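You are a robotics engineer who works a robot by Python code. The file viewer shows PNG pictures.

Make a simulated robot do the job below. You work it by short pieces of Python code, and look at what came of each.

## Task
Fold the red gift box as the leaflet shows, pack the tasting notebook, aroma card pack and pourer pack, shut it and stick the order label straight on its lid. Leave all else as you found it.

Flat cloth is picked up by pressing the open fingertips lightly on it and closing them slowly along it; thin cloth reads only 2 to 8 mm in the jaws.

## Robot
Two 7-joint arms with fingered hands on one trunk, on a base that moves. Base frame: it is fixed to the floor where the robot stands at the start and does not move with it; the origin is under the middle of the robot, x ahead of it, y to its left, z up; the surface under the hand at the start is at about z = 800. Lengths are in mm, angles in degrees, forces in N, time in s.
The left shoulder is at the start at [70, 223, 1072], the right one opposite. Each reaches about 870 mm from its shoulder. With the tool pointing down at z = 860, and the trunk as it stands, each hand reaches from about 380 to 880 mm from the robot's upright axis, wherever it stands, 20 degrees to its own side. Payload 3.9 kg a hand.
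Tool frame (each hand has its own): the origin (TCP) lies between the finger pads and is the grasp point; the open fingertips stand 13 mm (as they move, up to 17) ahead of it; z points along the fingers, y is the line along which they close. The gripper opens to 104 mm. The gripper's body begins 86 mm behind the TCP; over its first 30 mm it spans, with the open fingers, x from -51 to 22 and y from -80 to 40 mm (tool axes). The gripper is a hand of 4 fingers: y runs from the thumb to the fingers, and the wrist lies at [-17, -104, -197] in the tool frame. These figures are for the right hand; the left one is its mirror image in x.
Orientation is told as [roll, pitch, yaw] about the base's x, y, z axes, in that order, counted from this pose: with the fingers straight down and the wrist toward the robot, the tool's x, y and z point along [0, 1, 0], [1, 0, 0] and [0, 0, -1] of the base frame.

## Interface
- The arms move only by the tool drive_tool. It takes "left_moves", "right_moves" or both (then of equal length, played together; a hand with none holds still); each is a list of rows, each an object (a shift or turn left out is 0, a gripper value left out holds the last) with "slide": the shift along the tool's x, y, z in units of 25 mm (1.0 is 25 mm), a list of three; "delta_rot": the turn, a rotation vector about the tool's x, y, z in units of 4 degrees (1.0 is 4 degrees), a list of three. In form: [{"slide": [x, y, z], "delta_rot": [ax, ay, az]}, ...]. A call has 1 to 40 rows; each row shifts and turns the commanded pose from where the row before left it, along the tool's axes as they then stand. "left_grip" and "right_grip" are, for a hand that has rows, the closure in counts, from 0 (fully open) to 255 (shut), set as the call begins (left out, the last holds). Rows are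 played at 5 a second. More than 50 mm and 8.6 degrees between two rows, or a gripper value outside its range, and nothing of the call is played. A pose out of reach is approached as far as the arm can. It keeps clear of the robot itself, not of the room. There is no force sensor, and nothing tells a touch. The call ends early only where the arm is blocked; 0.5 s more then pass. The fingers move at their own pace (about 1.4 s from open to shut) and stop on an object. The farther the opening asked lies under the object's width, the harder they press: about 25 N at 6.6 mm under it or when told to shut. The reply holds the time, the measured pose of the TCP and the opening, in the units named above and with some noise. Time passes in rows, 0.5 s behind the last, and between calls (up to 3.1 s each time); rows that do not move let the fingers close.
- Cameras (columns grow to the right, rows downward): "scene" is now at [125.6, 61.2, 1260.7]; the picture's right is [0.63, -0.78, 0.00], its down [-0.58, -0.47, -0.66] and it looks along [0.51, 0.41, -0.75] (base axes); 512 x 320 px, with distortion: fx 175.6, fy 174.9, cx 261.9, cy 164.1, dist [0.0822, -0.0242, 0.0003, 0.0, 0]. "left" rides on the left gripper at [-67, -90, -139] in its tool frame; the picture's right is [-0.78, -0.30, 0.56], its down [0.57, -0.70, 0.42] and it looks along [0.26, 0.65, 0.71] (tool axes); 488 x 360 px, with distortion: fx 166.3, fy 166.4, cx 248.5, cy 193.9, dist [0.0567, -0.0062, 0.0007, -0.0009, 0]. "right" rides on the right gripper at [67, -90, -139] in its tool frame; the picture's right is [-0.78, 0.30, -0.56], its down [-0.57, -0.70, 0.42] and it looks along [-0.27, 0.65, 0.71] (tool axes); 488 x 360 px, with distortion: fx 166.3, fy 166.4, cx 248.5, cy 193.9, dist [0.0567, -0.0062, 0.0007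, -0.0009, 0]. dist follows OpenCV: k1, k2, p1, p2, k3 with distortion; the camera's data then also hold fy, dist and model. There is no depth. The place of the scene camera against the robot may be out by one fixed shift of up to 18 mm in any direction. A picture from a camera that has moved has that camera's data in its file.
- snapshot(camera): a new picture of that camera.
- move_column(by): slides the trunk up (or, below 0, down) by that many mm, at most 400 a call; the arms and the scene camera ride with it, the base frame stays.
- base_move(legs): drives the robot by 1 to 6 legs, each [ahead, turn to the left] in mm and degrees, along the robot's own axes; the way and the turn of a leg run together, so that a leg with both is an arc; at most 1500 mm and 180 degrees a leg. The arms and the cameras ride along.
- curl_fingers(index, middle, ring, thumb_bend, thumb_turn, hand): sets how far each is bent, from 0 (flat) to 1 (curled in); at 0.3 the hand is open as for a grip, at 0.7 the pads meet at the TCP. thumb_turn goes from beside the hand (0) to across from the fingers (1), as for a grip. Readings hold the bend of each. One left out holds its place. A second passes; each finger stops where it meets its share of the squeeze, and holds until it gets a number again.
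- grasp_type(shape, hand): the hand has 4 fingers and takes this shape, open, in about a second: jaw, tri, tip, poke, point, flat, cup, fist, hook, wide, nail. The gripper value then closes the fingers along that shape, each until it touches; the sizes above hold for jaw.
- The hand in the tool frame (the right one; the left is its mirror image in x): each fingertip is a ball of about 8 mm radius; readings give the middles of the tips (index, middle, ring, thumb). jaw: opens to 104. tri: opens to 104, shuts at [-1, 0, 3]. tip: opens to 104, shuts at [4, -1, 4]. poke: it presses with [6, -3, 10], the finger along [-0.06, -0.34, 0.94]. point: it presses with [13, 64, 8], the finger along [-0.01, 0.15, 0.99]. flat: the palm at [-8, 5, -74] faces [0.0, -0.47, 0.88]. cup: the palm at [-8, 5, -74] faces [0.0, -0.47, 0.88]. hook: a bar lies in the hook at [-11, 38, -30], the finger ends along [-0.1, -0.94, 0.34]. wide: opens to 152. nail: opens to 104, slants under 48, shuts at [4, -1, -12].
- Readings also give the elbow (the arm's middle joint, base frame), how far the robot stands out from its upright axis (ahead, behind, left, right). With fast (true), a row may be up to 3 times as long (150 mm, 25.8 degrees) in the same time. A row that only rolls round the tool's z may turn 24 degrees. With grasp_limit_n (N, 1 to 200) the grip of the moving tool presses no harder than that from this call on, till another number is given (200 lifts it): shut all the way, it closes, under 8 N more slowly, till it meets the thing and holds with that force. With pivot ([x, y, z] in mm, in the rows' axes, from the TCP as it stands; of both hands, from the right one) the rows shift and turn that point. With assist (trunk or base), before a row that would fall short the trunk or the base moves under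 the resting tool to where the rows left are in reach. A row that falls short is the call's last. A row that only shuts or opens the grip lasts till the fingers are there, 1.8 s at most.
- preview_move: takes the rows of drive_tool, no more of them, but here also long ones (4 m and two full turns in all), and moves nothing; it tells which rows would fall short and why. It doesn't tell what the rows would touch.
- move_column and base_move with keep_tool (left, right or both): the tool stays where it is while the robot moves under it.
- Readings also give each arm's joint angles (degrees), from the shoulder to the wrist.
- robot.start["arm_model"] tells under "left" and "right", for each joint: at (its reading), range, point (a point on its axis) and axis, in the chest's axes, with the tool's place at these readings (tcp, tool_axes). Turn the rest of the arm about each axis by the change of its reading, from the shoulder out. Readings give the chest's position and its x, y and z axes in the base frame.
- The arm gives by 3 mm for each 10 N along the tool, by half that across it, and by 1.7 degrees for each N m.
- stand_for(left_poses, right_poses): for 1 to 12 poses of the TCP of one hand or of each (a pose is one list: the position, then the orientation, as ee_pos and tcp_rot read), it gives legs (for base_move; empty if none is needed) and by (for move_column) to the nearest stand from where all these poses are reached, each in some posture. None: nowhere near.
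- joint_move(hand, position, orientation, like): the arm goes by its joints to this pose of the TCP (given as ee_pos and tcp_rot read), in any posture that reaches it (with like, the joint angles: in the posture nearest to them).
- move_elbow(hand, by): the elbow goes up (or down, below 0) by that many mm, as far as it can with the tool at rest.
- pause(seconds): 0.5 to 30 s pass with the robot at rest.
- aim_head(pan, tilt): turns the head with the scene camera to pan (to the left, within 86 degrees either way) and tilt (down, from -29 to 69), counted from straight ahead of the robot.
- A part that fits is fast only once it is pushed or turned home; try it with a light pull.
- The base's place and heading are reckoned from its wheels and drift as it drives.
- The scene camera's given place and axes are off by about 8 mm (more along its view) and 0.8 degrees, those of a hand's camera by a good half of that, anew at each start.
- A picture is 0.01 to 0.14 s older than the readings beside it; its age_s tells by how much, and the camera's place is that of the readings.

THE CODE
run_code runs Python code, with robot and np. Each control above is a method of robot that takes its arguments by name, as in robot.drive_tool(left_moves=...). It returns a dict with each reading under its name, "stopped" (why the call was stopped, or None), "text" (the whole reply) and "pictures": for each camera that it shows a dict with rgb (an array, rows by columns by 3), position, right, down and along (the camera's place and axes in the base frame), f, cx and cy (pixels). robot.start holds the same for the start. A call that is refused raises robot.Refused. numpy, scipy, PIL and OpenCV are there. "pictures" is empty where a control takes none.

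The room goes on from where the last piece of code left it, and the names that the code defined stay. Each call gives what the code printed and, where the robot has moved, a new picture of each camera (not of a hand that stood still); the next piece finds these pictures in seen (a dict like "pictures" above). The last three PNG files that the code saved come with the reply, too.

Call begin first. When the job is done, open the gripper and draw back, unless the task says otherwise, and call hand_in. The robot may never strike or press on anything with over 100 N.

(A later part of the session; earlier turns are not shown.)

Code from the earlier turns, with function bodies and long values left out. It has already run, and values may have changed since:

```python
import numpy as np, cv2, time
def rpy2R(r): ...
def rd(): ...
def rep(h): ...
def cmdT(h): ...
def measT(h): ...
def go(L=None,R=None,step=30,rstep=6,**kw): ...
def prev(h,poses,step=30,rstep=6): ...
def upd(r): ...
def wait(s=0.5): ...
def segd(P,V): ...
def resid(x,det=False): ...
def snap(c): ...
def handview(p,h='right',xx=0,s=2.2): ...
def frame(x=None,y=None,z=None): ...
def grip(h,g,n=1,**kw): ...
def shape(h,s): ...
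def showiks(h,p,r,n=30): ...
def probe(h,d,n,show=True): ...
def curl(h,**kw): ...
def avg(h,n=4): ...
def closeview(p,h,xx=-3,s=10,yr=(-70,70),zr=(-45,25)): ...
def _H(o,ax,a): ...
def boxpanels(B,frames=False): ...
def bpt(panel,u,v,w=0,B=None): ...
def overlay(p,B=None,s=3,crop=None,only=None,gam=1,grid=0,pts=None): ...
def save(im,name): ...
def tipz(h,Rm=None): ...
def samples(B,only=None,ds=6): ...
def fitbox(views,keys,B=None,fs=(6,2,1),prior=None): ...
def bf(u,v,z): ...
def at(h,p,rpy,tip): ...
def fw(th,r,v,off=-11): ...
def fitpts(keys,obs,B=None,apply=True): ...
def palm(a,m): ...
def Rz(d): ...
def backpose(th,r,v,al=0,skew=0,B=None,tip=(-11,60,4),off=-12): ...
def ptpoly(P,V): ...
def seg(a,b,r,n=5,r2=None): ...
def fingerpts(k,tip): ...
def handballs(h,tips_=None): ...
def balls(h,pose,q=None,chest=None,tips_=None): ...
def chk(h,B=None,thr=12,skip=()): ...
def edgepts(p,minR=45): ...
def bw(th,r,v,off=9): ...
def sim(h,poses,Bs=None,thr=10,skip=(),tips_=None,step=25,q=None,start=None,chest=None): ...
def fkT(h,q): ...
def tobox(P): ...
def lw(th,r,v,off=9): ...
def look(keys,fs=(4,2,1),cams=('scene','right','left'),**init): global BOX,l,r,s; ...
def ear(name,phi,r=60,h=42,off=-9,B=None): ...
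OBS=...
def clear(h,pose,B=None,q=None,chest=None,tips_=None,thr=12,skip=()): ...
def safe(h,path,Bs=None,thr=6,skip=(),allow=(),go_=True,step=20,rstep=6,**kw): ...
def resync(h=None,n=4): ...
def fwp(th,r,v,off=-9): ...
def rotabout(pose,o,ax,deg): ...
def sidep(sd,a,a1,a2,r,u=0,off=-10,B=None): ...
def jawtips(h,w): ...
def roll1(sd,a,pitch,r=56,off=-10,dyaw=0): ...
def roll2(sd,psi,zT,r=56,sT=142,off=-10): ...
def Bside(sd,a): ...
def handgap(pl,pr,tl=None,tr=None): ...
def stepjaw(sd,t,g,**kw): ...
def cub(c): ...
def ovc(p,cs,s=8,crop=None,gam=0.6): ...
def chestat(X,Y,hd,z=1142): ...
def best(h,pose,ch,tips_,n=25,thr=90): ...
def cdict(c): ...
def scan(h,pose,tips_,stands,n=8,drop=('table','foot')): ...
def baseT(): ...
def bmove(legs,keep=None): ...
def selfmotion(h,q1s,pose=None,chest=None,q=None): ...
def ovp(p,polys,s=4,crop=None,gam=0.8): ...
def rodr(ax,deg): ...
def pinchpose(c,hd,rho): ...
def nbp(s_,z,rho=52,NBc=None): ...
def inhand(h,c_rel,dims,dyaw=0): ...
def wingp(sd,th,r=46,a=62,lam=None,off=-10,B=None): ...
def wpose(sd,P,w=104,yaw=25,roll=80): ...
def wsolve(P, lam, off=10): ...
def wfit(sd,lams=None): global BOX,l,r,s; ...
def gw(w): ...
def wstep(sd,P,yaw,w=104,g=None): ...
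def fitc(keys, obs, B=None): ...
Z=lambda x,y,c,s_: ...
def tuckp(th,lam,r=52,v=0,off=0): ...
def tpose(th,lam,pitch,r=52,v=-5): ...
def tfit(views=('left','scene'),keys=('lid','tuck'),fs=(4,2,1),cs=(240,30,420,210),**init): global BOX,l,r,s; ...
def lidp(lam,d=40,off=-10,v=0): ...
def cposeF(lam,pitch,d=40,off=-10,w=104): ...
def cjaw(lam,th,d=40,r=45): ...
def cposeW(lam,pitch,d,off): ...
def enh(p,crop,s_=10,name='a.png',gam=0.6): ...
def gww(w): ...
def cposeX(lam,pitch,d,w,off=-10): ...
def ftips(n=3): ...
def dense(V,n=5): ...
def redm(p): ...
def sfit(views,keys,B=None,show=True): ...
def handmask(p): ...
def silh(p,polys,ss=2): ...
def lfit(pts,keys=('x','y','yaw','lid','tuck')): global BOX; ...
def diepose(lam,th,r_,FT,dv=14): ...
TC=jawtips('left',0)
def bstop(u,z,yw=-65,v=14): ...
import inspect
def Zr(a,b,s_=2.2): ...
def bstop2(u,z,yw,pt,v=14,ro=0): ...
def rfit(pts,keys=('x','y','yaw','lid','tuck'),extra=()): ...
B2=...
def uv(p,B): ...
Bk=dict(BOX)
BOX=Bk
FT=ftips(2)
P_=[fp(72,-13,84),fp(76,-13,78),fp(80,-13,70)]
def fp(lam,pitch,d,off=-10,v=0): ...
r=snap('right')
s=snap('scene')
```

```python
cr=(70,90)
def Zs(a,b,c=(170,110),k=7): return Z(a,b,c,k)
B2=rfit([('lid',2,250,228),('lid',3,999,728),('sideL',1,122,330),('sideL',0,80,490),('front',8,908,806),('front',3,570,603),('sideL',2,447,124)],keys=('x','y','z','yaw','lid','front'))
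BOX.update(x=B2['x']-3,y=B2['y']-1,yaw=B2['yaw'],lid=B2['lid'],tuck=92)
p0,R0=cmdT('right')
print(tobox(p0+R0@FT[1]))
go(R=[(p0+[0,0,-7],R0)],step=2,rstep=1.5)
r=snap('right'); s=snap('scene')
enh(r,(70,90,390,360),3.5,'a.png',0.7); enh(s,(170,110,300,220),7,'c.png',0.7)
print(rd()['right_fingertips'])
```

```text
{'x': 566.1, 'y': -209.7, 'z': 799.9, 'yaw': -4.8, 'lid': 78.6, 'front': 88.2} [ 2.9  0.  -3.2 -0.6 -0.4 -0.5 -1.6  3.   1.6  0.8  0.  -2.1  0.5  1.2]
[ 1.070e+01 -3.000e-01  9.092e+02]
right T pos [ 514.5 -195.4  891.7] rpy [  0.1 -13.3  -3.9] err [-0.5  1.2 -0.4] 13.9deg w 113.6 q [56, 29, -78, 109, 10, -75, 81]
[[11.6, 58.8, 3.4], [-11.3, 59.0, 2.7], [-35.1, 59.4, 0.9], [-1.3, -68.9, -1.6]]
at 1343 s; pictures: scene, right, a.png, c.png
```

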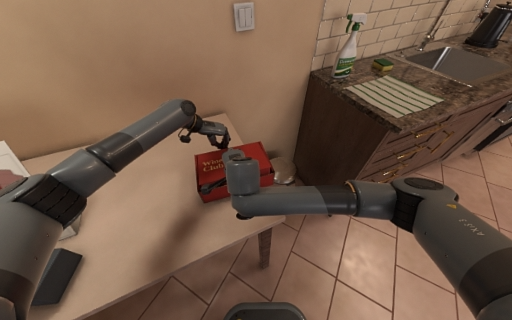

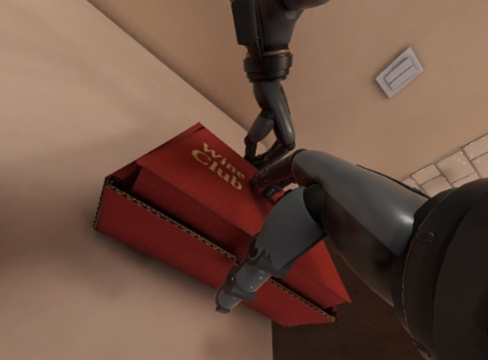

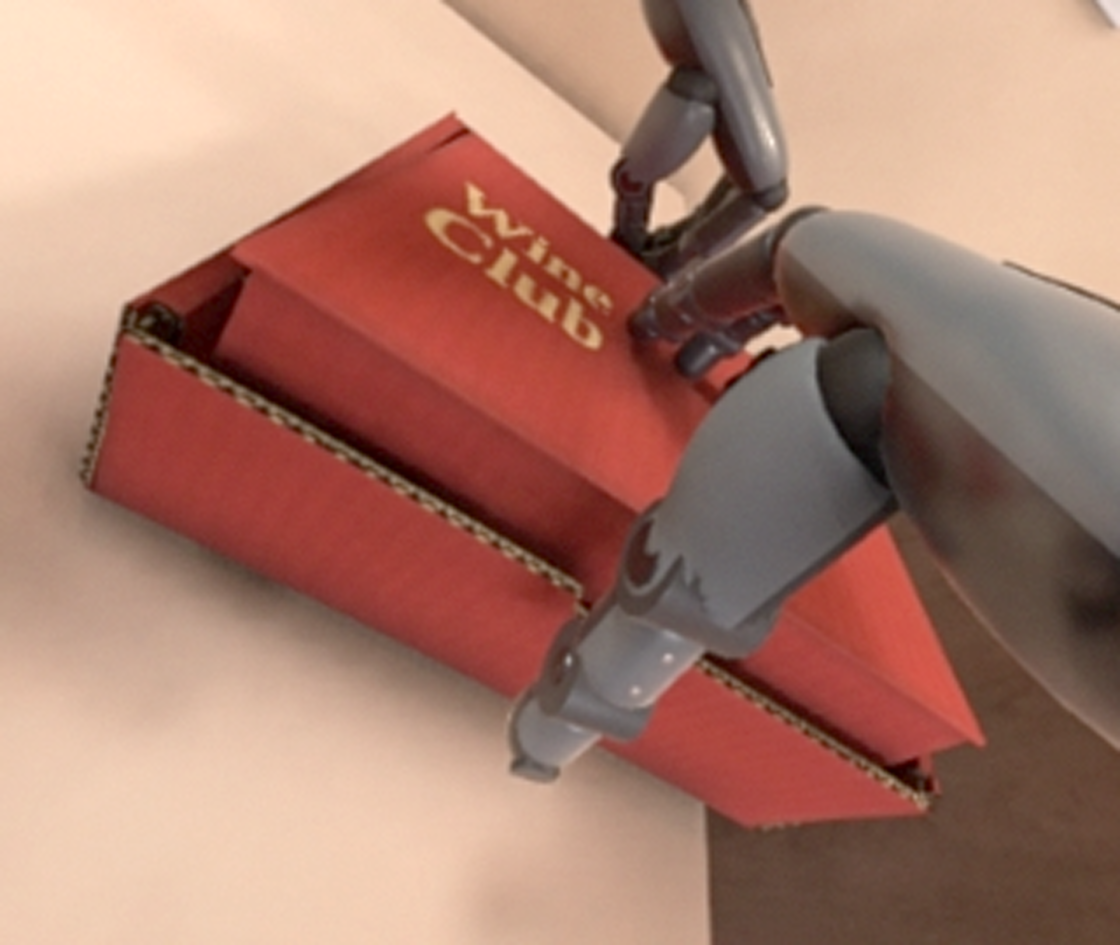

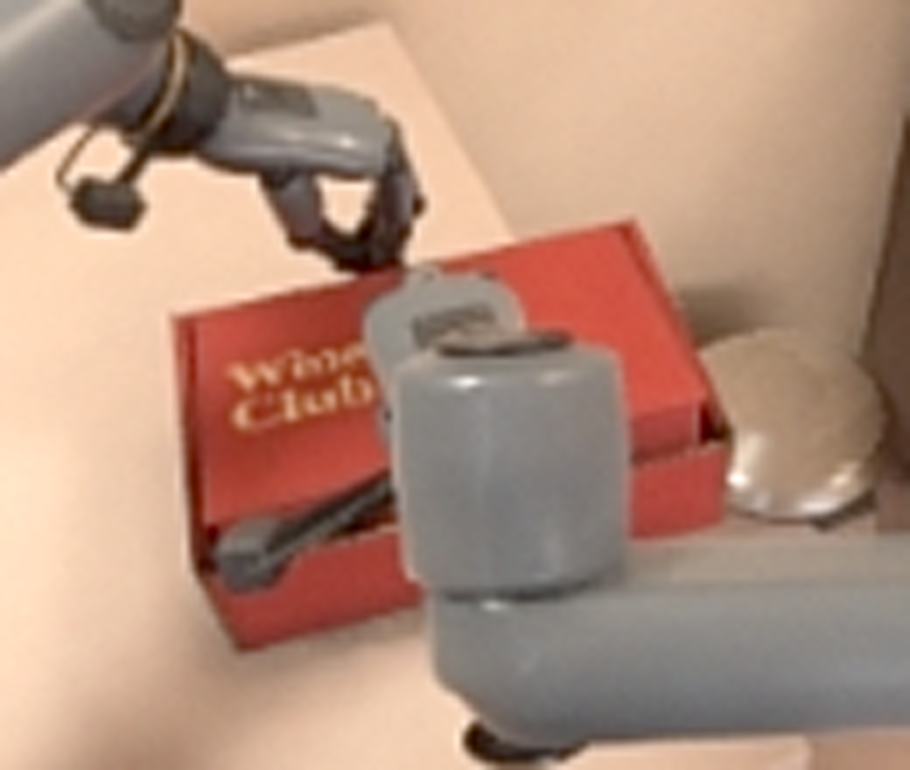

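```python
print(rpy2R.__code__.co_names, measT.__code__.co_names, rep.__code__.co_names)
R0=np.array([[0,1,0],[1,0,0],[0,0,-1.]])
rep('right'); rep('left')
import types
used=set()
for n,f in list(globals().items()):
    if isinstance(f,types.FunctionType):
        def names(c):
            o=set(c.co_names)
            for k in c.co_consts:
                if isinstance(k,types.CodeType): o|=names(k)
            return o
        for x in names(f.__code__):
            if x in globals() and not callable(globals()[x]) and not isinstance(globals()[x],types.ModuleType): used.add(x)
print(sorted(used))
```

```text
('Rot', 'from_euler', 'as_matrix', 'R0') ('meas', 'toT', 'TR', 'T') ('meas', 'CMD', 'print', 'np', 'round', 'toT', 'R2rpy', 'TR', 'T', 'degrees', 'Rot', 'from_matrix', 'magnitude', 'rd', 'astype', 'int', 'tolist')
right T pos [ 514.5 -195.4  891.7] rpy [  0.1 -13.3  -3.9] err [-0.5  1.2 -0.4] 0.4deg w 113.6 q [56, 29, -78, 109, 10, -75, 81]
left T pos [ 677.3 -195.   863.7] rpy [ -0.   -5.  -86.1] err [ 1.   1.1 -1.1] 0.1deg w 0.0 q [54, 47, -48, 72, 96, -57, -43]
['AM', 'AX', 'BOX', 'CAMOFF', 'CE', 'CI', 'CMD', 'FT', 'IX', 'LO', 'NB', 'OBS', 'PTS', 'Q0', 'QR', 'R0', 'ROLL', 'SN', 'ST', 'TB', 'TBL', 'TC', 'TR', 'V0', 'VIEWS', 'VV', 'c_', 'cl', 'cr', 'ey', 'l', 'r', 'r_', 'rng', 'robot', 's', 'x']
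at 1343 s; pictures: none, as the robot has not moved
```

```python
pa,Ra=cmdT('right')
go(R=[(pa+[0,0,-9],Ra)],step=2,rstep=1.5)
r=snap('right'); s=snap('scene')
enh(r,(70,90,390,360),3.5,'a.png',0.7); enh(s,(170,110,300,220),7,'c.png',0.7)
print(rd()['right_fingertips'])
pa,Ra=measT('right'); print([np.round(tobox(pa+Ra@f),1) for f in np.array(rd()['right_fingertips'])])
```

```text
right T pos [ 515.1 -194.5  882.7] rpy [  0.  -13.3  -4.1] err [ 0.1  2.1 -0.4] 0.3deg w 112.6 q [55, 29, -78, 108, 9, -74, 82]
[[12.0, 58.4, 3.6], [-11.4, 61.3, 4.3], [-35.1, 59.4, 0.9], [-1.3, -68.9, -1.6]]
[array([  8.4,  24.8, 892.6]), array([ 11.7,   1.5, 892.6]), array([  9.3, -22.3, 895.5]), array([-116.5,   10.1,  868.4])]
at 1344 s; pictures: scene, right, a.png, c.png
```

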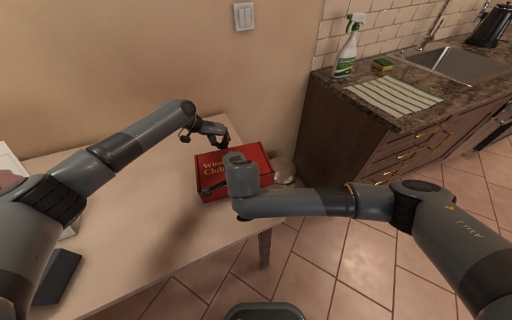

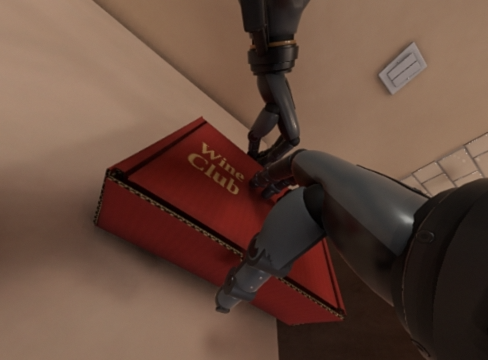

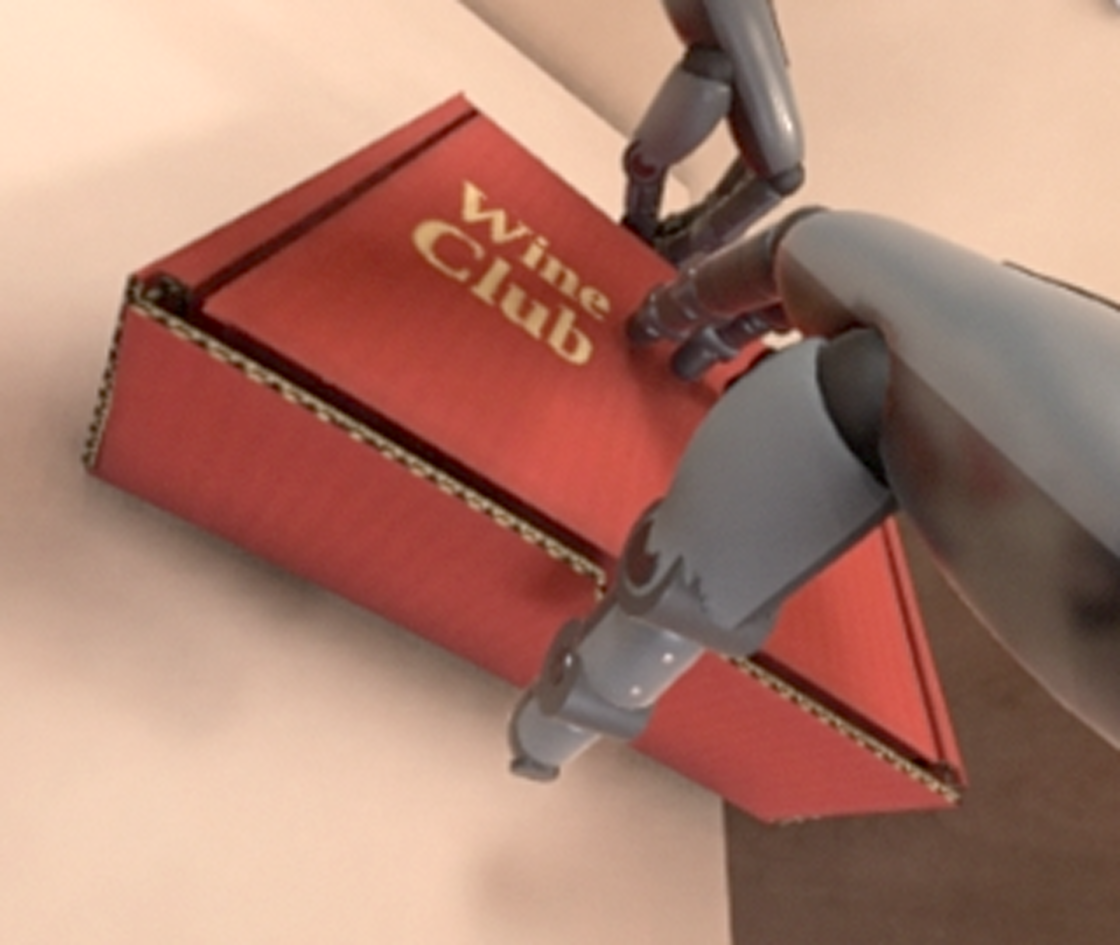

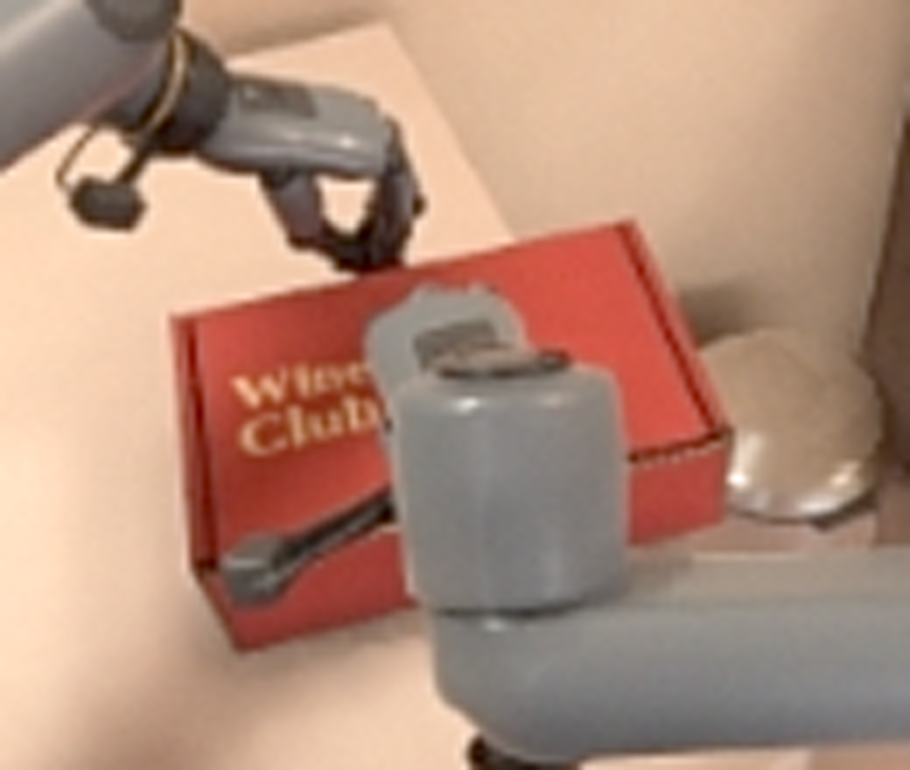

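```python
pa,Ra=cmdT('right')
go(R=[(pa+[0,0,-2.5],Ra)],step=1.5,rstep=1.5)
print(rd()['right_fingertips']); r0_=snap('right'); enh(r0_,(70,90,390,360),3.5,'b.png',0.7)
wait(1.0)
go(R=[(pa+[0,0,6],Ra)],step=2,rstep=1.5)
go(R=[(pa+[0,0,30],Ra)],step=5,rstep=1.5)
wait(1.0)
r=snap('right'); s=snap('scene')
enh(r,(70,90,390,360),3.5,'a.png',0.7); enh(s,(170,110,300,220),7,'c.png',0.7)
```

```text
right T pos [ 513.8 -194.6  880.8] rpy [  0.2 -13.2  -4.2] err [-1.2  2.   0.2] 0.3deg w 112.6 q [55, 28, -78, 108, 9, -74, 82]
[[11.8, 58.9, 3.0], [-11.7, 61.4, 2.9], [-35.1, 59.4, 0.9], [-0.7, -68.0, -1.7]]
right T pos [ 515.2 -195.6  888.3] rpy [  0.  -13.   -4.2] err [ 0.2  1.  -0.8] 0.0deg w 108.6 q [56, 29, -78, 109, 10, -74, 82]
right T pos [ 515.4 -195.9  912.8] rpy [  0.1 -13.   -4.3] err [ 0.4  0.7 -0.3] 0.1deg w 108.7 q [58, 30, -76, 111, 13, -77, 80]
at 1350 s; pictures: scene, right, b.png, a.png, c.png
```

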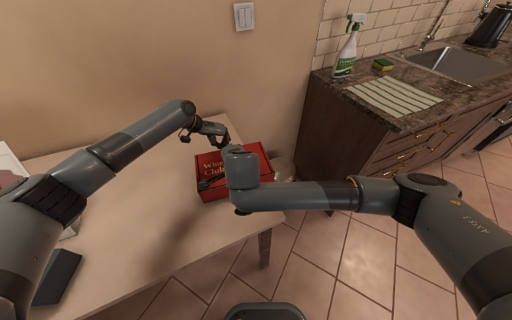

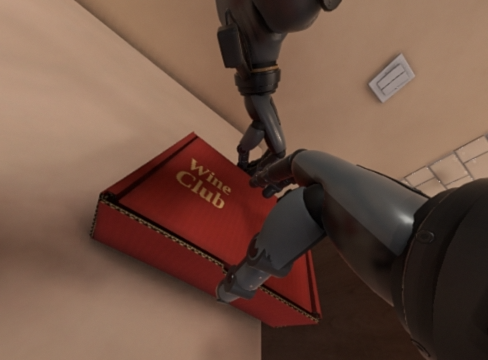

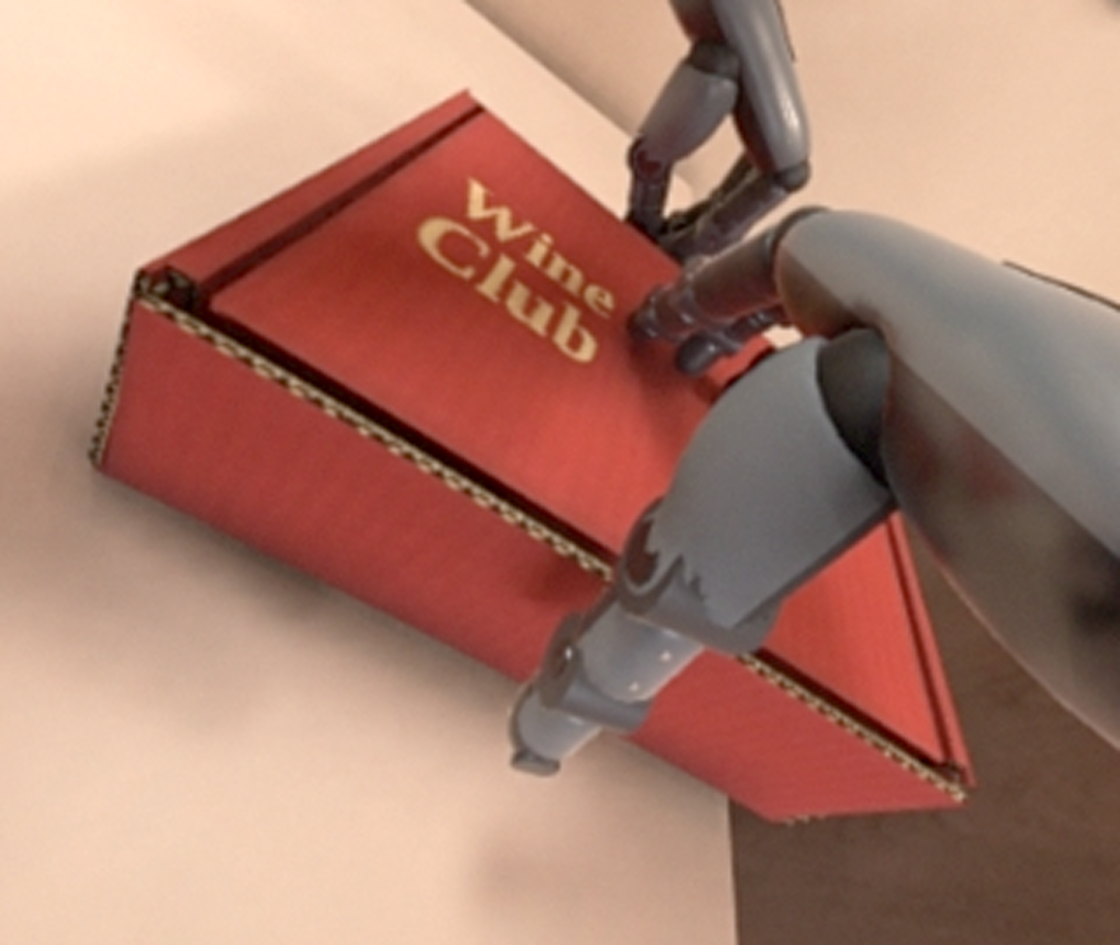

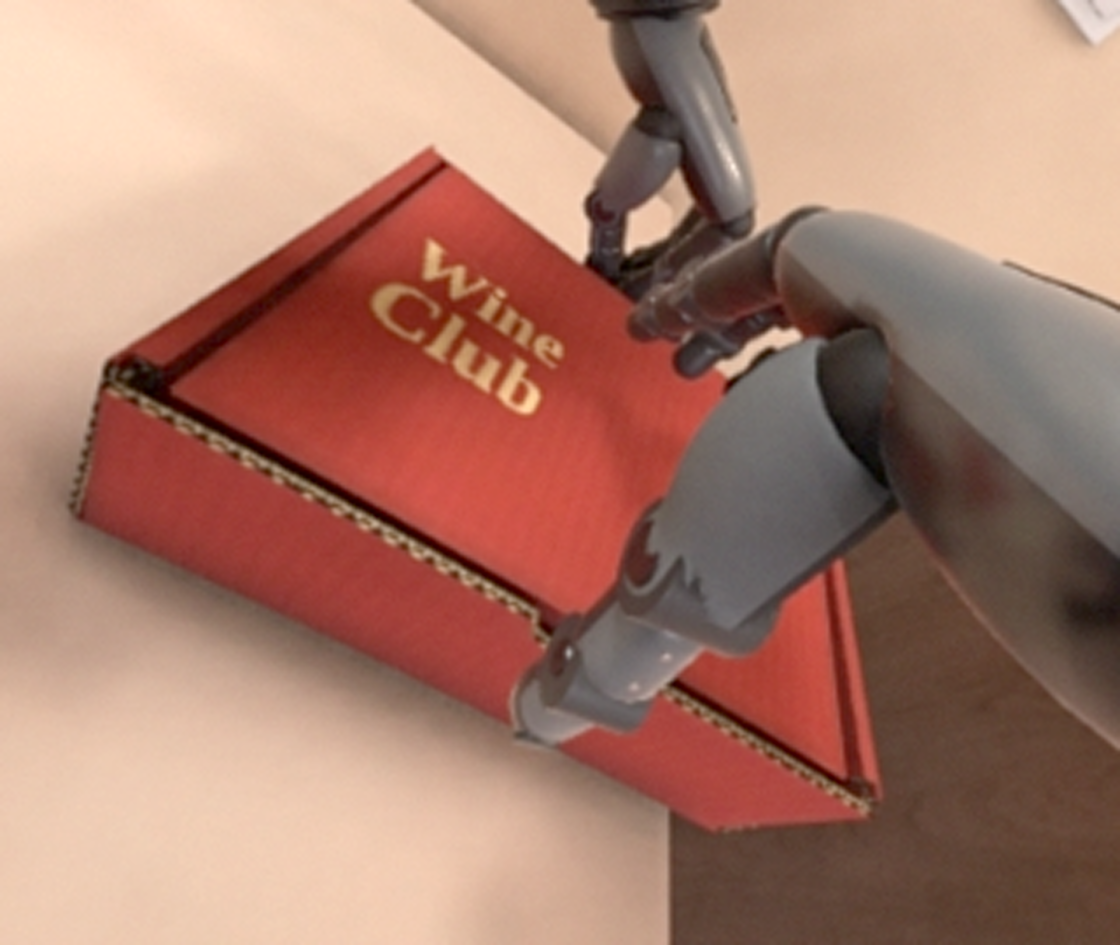

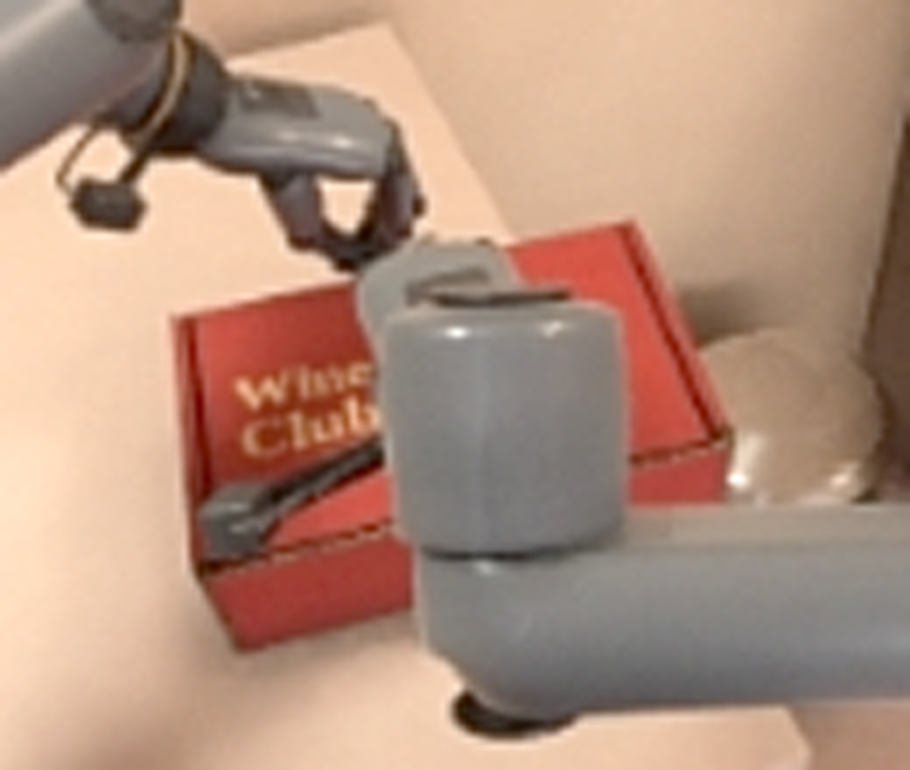

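```python
BOX.update(lid=91,tuck=86)
pl,Rl=cmdT('left')
pathL=[(pl+[14,0,0],Rl),(pl+[20,10,110],Rl),([650,30,1000],[0,-12,-68])]
sim('left',pathL,thr=15,tips_=TC); print(prev('left',pathL))
pa,Ra=cmdT('right')
go(R=[(pa+[0,-10,60],Ra)],step=12)
go(L=pathL[:1],step=7); go(L=pathL[1:],step=20,rstep=6)
s=snap('scene'); l=snap('left'); r=snap('right')
save(overlay(l,s=3.5,crop=(130,20,430,280),gam=0.7),'a.png'); enh(l,(130,20,430,280),3.5,'b.png',0.7)
```

```text
0 [55, 45, -48, 68, 97, -58, -46] ikerr 0 elb [412, 127, 1091] {}
  1 [62, 51, -45, 73, 100, -66, -40] ikerr 0 elb [420, 143, 1136] {}
  2 [25, 92, -23, 102, 123, -48, -40] ikerr 0 elb [295, 320, 1199] {}
every row is in reach
left fingertips at the last pose, as now bent (base frame): [[603.0, 233.0, 996.0], [616.0, 245.0, 997.0], [631.0, 257.0, 1000.0], [605.0, 243.0, 998.0]]
right T pos [ 514.  -206.3  972.3] rpy [  0.1 -13.   -4.2] err [-1.   0.3 -0.8] 0.1deg w 108.7 q [62, 32, -70, 116, 20, -81, 77]
left T pos [ 691.1 -196.6  864.3] rpy [ -0.1  -5.  -86.2] err [ 0.8 -0.5 -0.5] 0.1deg w 0.0 q [56, 44, -48, 67, 97, -59, -46]
left T pos [651.2  29.9 999.3] rpy [  0. -12. -68.] err [ 1.2 -0.1 -0.7] 0.0deg w 0.0 q [28, 93, -27, 101, 124, -48, -41]
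at 1357 s; pictures: scene, right, left, a.png, b.png
```

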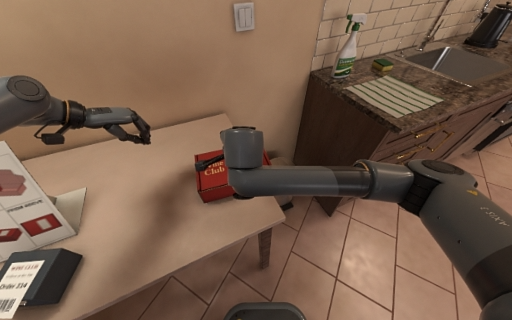

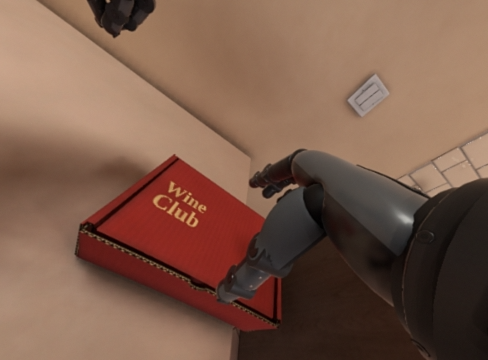

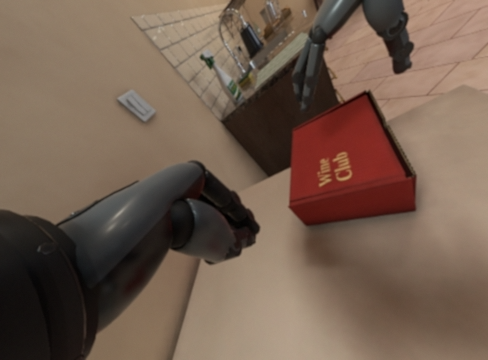

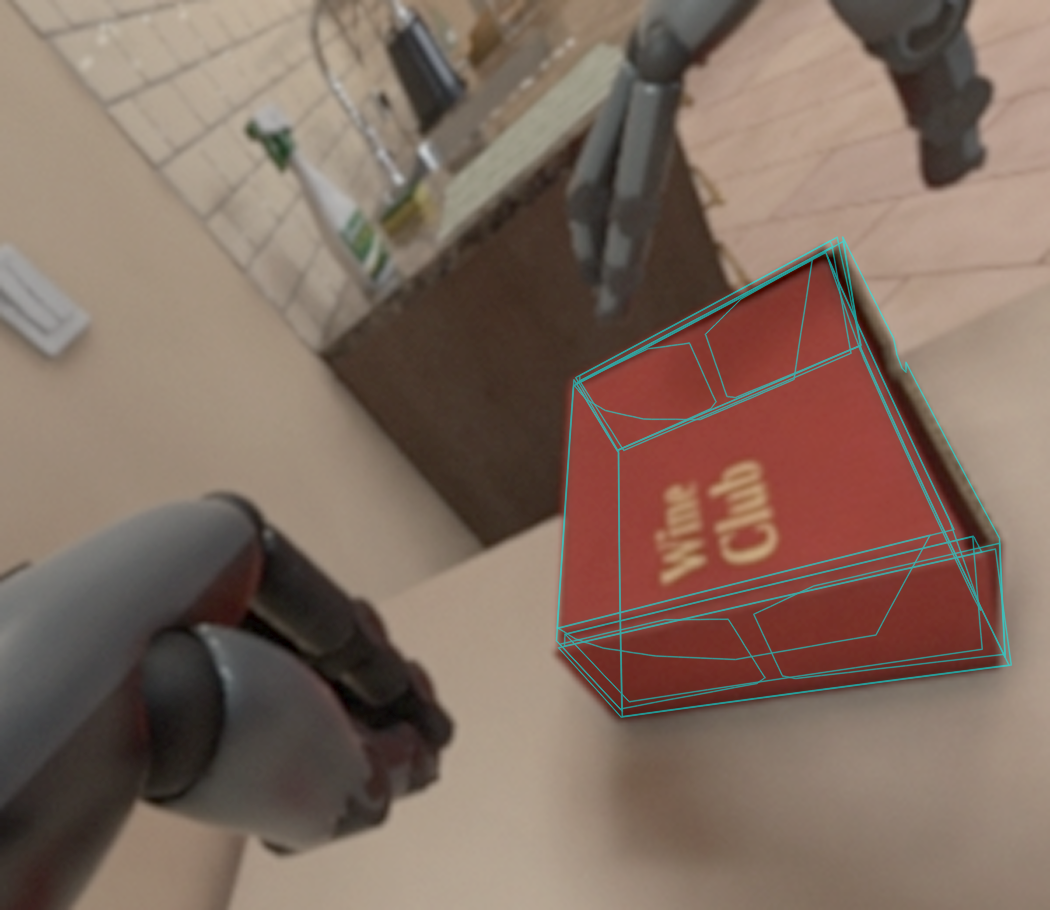

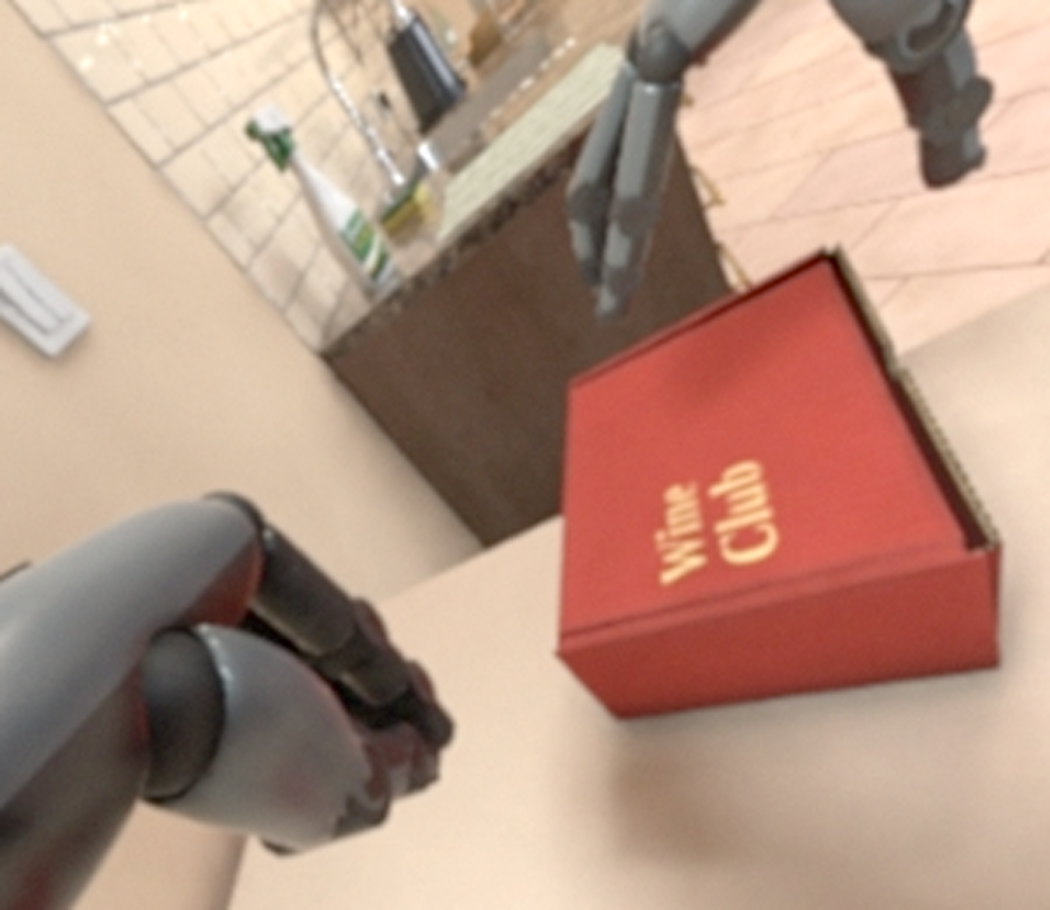

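```python
lfit([('sideL',2,557,654),('sideL',3,617,718),('sideL',0,998,664),('sideL',1,999,548),('sideR',1,835,247),('sideR',2,568,381)],keys=('x','y','yaw')); yb=BOX['yaw']
shape('right','jaw'); grip('right',0)
JT=np.array(rd()['right_fingertips']); print(JT)
for dy in (-8,-4,0,4):
    for ro in (0,10):
        print(dy,ro,clear('right',(bf(0,-160,838),rpy2R([ro,-5,yb+dy])),tips_=JT,thr=30))
```

```text
{'x': 565.6, 'y': -210.1, 'yaw': -4.1} [-0.1 -0.9  0.8  0.5  2.9  0.3 -2.1  0.4 -1.8 -1.6  0.8  0.1]
[[ 11.8  58.9   3. ]
 [-10.5  60.4   4.4]
 [-35.1  59.4   0.9]
 [  0.4 -61.4   1.7]]
-8 0 ['f0-lid 26', 'f0-bearR 17', 'f0-sideR 13', 'f0-spR 13', 'f0-inR 21', 'f0-wingR 26', 'thumb-base 26', 'thumb-front 25', 'thumb-lid 19', 'thumb-fearR 11', 'thumb-sideR 7', 'thumb-spR 7', 'thumb-inR 15', 'thumb-wingR 19']
-8 10 ['f0-bearR 21', 'f0-sideR 17', 'f0-spR 20', 'f0-inR 25', 'thumb-base 26', 'thumb-front 25', 'thumb-lid 28', 'thumb-fearR 15', 'thumb-sideR 10', 'thumb-spR 15', 'thumb-inR 18', 'thumb-wingR 28']
-4 0 ['f0-back 27', 'f0-lid 23', 'f0-bearR 14', 'f0-sideR 10', 'f0-spR 10', 'f0-inR 18', 'f0-wingR 23', 'thumb-base 29', 'thumb-front 28', 'thumb-lid 23', 'thumb-fearR 15', 'thumb-sideR 10', 'thumb-spR 10', 'thumb-inR 18', 'thumb-wingR 23']
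-4 10 ['f0-back 27', 'f0-lid 30', 'f0-bearR 16', 'f0-sideR 12', 'f0-spR 17', 'f0-inR 20', 'f0-wingR 29', 'thumb-base 28', 'thumb-front 28', 'thumb-fearR 19', 'thumb-sideR 15', 'thumb-spR 19', 'thumb-inR 23']
0 0 ['f0-back 25', 'f0-lid 20', 'f0-bearR 11', 'f0-sideR 7', 'f0-spR 7', 'f0-inR 15', 'f0-wingR 20', 'f1-sideR 29', 'f1-spR 29', 'thumb-lid 26', 'thumb-fearR 18', 'thumb-sideR 14', 'thumb-spR 14', 'thumb-inR 22', 'thumb-wingR 26']
0 10 ['f0-back 25', 'f0-lid 27', 'f0-bearR 12', 'f0-sideR 8', 'f0-spR 14', 'f0-inR 16', 'f0-wingR 25', 'thumb-fearR 23', 'thumb-sideR 19', 'thumb-spR 22', 'thumb-inR 27']
4 0 ['f0-back 24', 'f0-lid 17', 'f0-bearR 8', 'f0-sideR 4', 'f0-spR 4', 'f0-inR 12', 'f0-wingR 17', 'f1-bearR 30', 'f1-sideR 25', 'f1-spR 25', 'thumb-lid 30', 'thumb-fearR 22', 'thumb-sideR 17', 'thumb-spR 17', 'thumb-inR 25', 'thumb-wingR 30']
4 10 ['f0-back 24', 'f0-lid 24', 'f0-bearR 8', 'f0-sideR 4', 'f0-spR 11', 'f0-inR 12', 'f0-wingR 21', 'f1-bearR 30', 'f1-sideR 26', 'thumb-fearR 27', 'thumb-sideR 23', 'thumb-spR 26']
at 1358 s; pictures: scene, right
```

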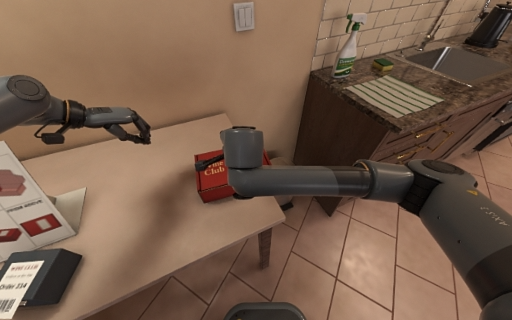

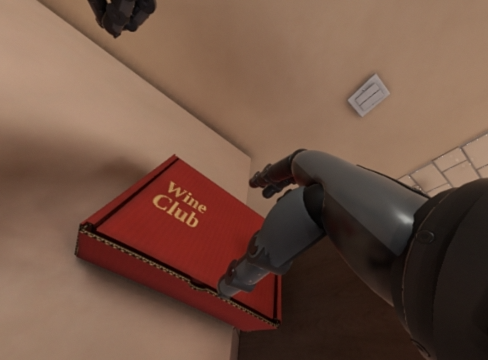

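```python
Rp=rpy2R([10,-5,yb-5.5])
pathR=[(bf(0,-172,960),Rp),(bf(0,-168,838),Rp)]
push=[(bf(0,-147+130,838),Rp)]
sim('right',pathR,thr=15,tips_=JT); print(prev('right',pathR+push))
print(round(handgap(cmdT('left'),push[0],TC,JT)))
go(R=pathR,step=18,rstep=5)
go(R=[(bf(0,-147+40,838),Rp)],step=5,rstep=5)
s=snap('scene'); l=snap('left')
enh(l,(130,20,488,300),3,'a.png',0.7)
```

```text
0 [55, 51, -57, 108, 43, -61, 62] ikerr 0 elb [120, -579, 1101] {}
  1 [46, 45, -64, 99, 29, -50, 65] ikerr 0 elb [111, -558, 1047] {}
every row is in reach
right fingertips at the last pose, as now bent (base frame): [[664.0, -8.0, 842.0], [669.0, -30.0, 837.0], [673.0, -54.0, 836.0], [548.0, -40.0, 831.0]]
229
right T pos [ 552.1 -377.7  838.8] rpy [ 9.7 -5.2 -9.5] err [-1.7 -0.1  0.8] 0.4deg w 96.8 q [46, 45, -63, 99, 29, -50, 64]
right T pos [ 557.7 -316.7  836.7] rpy [ 9.7 -5.2 -9.5] err [-0.4  0.1 -1.3] 0.4deg w 96.0 q [47, 37, -66, 98, 24, -55, 69]
at 1368 s; pictures: scene, right, a.png
```

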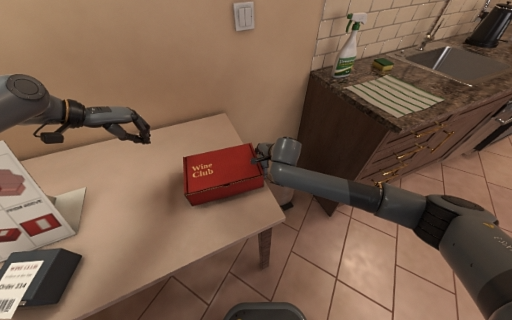

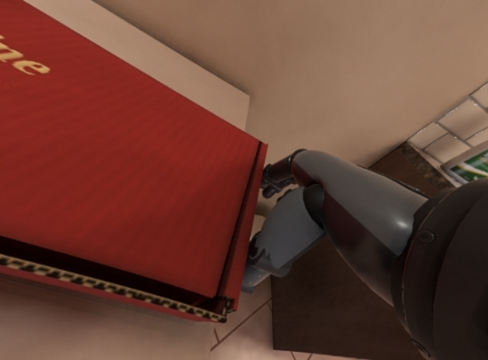

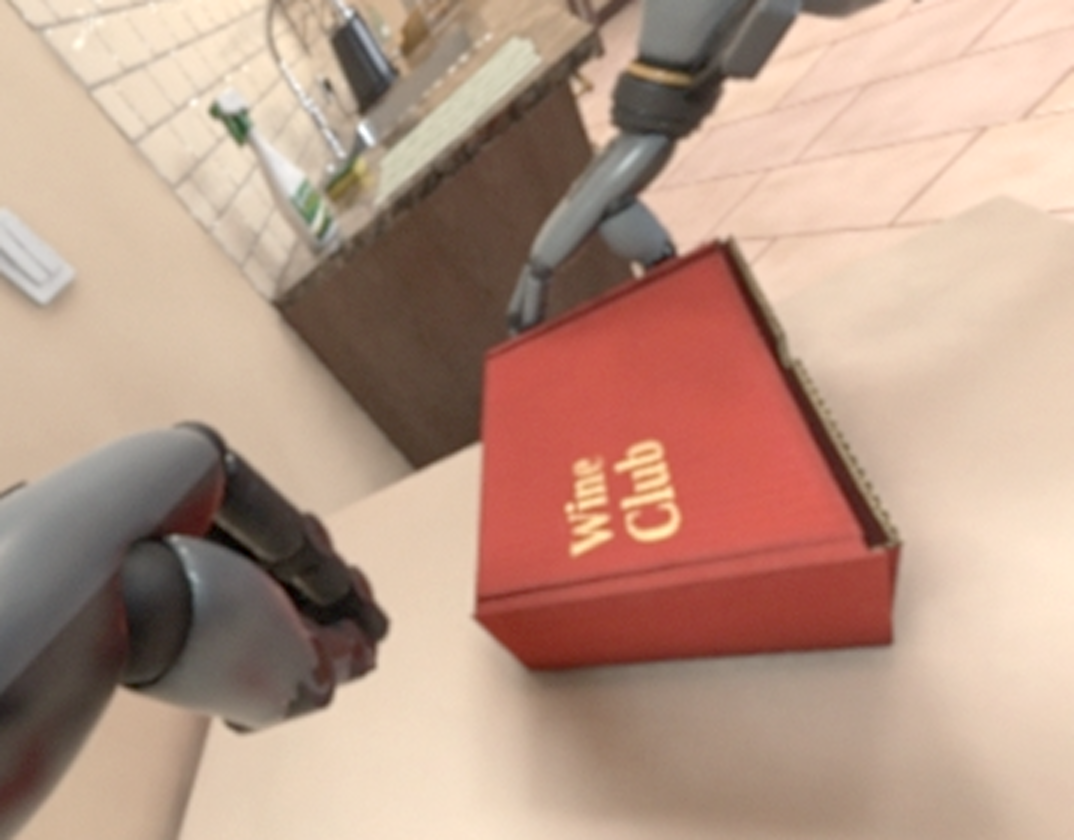

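```python
go(R=[(bf(0,-147+150,838),Rp)],step=7,rstep=5)
go(R=[(bf(0,-147+125,842),Rp)],step=8)
pathR=[(bf(0,-147+110,960),Rp),([520,-330,1000],[0,-10,10])]
sim('right',pathR,Bs=dict(BOX,x=BOX['x']+11,y=BOX['y']+150),thr=15,tips_=JT); print(prev('right',pathR))
go(R=pathR,step=20,rstep=5)
s=snap('scene'); l=snap('left'); r=snap('right')
enh(s,(90,110,290,240),5,'a.png',0.7)
```

```text
right T pos [ 565.4 -206.2  837.3] rpy [ 9.7 -5.2 -9.5] err [-0.5  0.9 -0.7] 0.4deg w 89.2 q [51, 22, -70, 92, 17, -63, 76]
right T pos [ 564.3 -231.3  841.5] rpy [ 9.8 -5.1 -9.6] err [ 0.2  0.7 -0.5] 0.2deg w 104.0 q [50, 26, -68, 95, 19, -62, 74]
  0 [57, 31, -59, 105, 31, -74, 70] ikerr 0 elb [183, -507, 1061] {}
  1 [54, 51, -53, 119, 43, -64, 46] ikerr 0 elb [117, -579, 1096] {}
every row is in reach
right fingertips at the last pose, as now bent (base frame): [[644.0, -105.0, 1007.0], [656.0, -124.0, 1006.0], [668.0, -145.0, 1009.0], [547.0, -172.0, 988.0]]
right T pos [ 520.2 -330.4  998.2] rpy [ -0.1 -10.    9.9] err [ 0.2 -0.4 -1.8] 0.2deg w 104.0 q [54, 52, -54, 119, 42, -64, 47]
at 1376 s; pictures: scene, right, a.png
```

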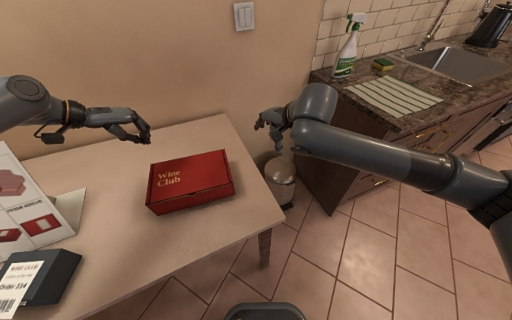

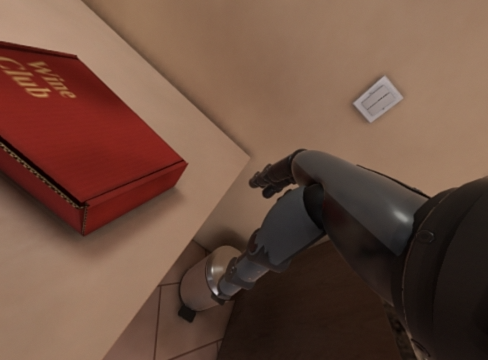

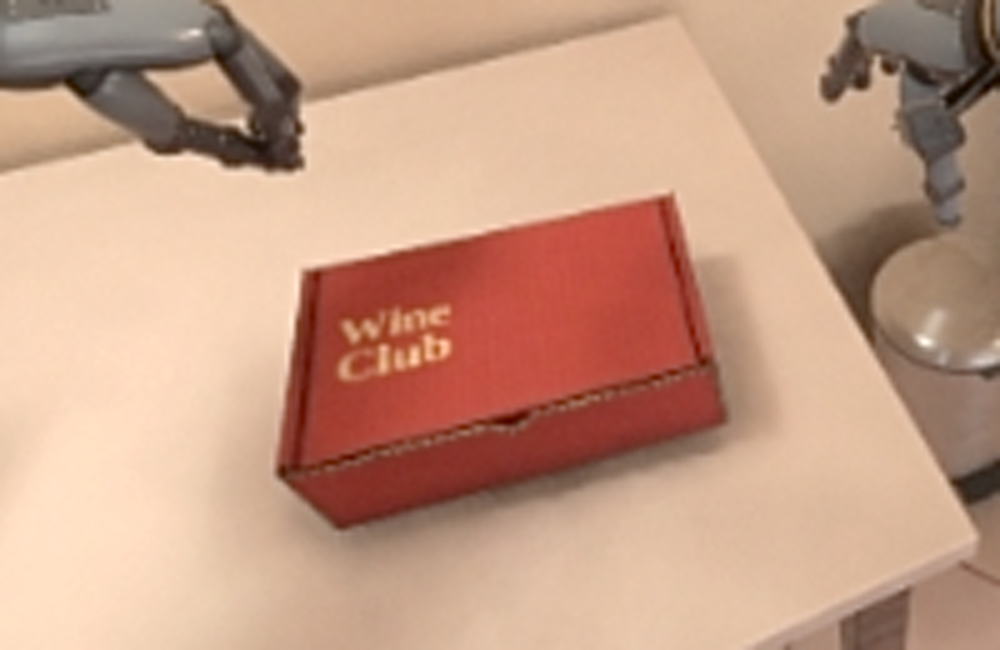

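```python
cs_=(90,110)
obs=[(s,k,i,*Z(a,b,cs_,5)) for k,i,a,b in [('sideL',2,303,270),('sideL',1,277,473),('sideL',0,338,528),('sideR',0,727,420),('sideR',1,714,362),('sideR',2,674,194)]]
obs+=[(r,k,i,a,b) for k,i,a,b in [('sideR',2,188.5,163),('sideR',3,174,186),('sideR',0,84,236),('sideR',1,84,205)]]
BOX=fitc(('x','y','yaw'),obs,dict(BOX,x=577,y=-60)); yb=BOX['yaw']
print(OBS)
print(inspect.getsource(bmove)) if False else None
qL=np.array(rd()['left_joint angles'],float)
for p,rp in [([520,0,1080],[0,-20,-45]),([500,-20,1100],[0,-30,-30]),([520,20,1120],[0,-40,-30])]:
    sim('left',[(p,rp)],thr=20,tips_=TC)
enh(s,(0,130,110,320),5,'a.png',0.7)
```

```text
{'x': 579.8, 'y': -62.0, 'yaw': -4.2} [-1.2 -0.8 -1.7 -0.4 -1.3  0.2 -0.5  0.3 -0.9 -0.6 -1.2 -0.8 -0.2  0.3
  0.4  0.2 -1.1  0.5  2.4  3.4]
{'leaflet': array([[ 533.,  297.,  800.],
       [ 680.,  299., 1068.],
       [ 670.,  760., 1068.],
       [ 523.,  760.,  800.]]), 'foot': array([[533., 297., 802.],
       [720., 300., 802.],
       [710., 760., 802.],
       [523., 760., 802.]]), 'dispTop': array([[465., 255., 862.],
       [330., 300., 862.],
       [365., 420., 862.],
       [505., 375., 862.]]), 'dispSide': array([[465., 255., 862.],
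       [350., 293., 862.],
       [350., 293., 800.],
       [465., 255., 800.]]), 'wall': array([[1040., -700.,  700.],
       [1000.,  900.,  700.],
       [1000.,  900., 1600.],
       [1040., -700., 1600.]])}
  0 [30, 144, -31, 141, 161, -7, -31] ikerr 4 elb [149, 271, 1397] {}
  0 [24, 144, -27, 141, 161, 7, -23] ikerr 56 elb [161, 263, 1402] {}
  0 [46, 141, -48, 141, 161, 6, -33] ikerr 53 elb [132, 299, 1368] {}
at 1376 s; pictures: a.png
```

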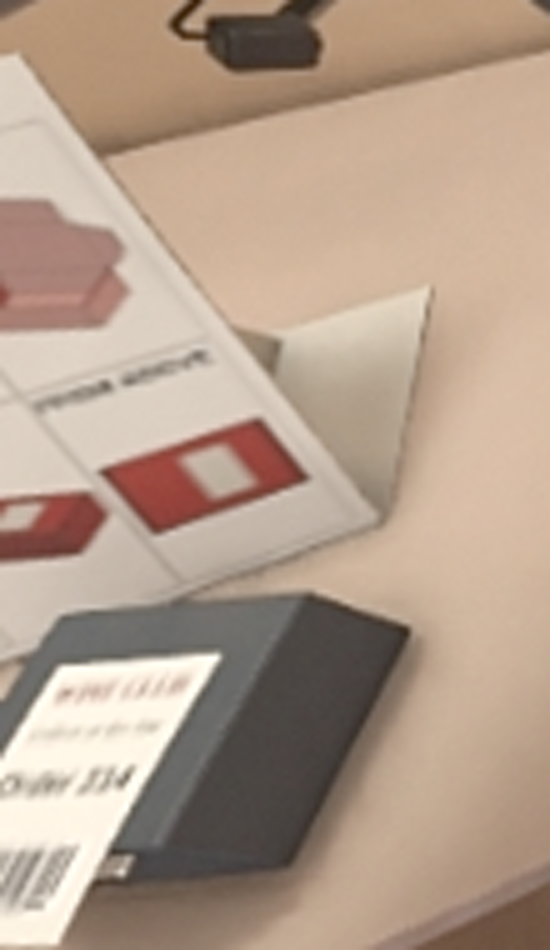

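```python
upd(robot.aim_head(pan=86,tilt=55)); a_=snap('scene')
upd(robot.aim_head(pan=-86,tilt=55)); b_=snap('scene')
upd(robot.aim_head(pan=20,tilt=50))
save(cv2.resize(np.concatenate([a_['rgb'],b_['rgb']],0),None,fx=1.8,fy=1.8,interpolation=cv2.INTER_CUBIC),'a.png')
print({k:v for k,v in rd().items() if 'stand' in k or 'out' in k})
```

```text
{'stands out': [667.0, 235.0, 569.0, 468.0], "right joints allow a turn about the tool's z of": [120.0, -210.0], "left joints allow a turn about the tool's z of": [150.0, -20.0], 'left hand out of reach, approached as far as the arm can': 'row 1', 'right hand out of reach, approached as far as the arm can': 'row 15 (row 15: joint 1, 2, 7 at its end (1 is at the shoulder); short by 7.0 mm and 0.0 degrees)'}
at 1384 s; pictures: scene, a.png
```

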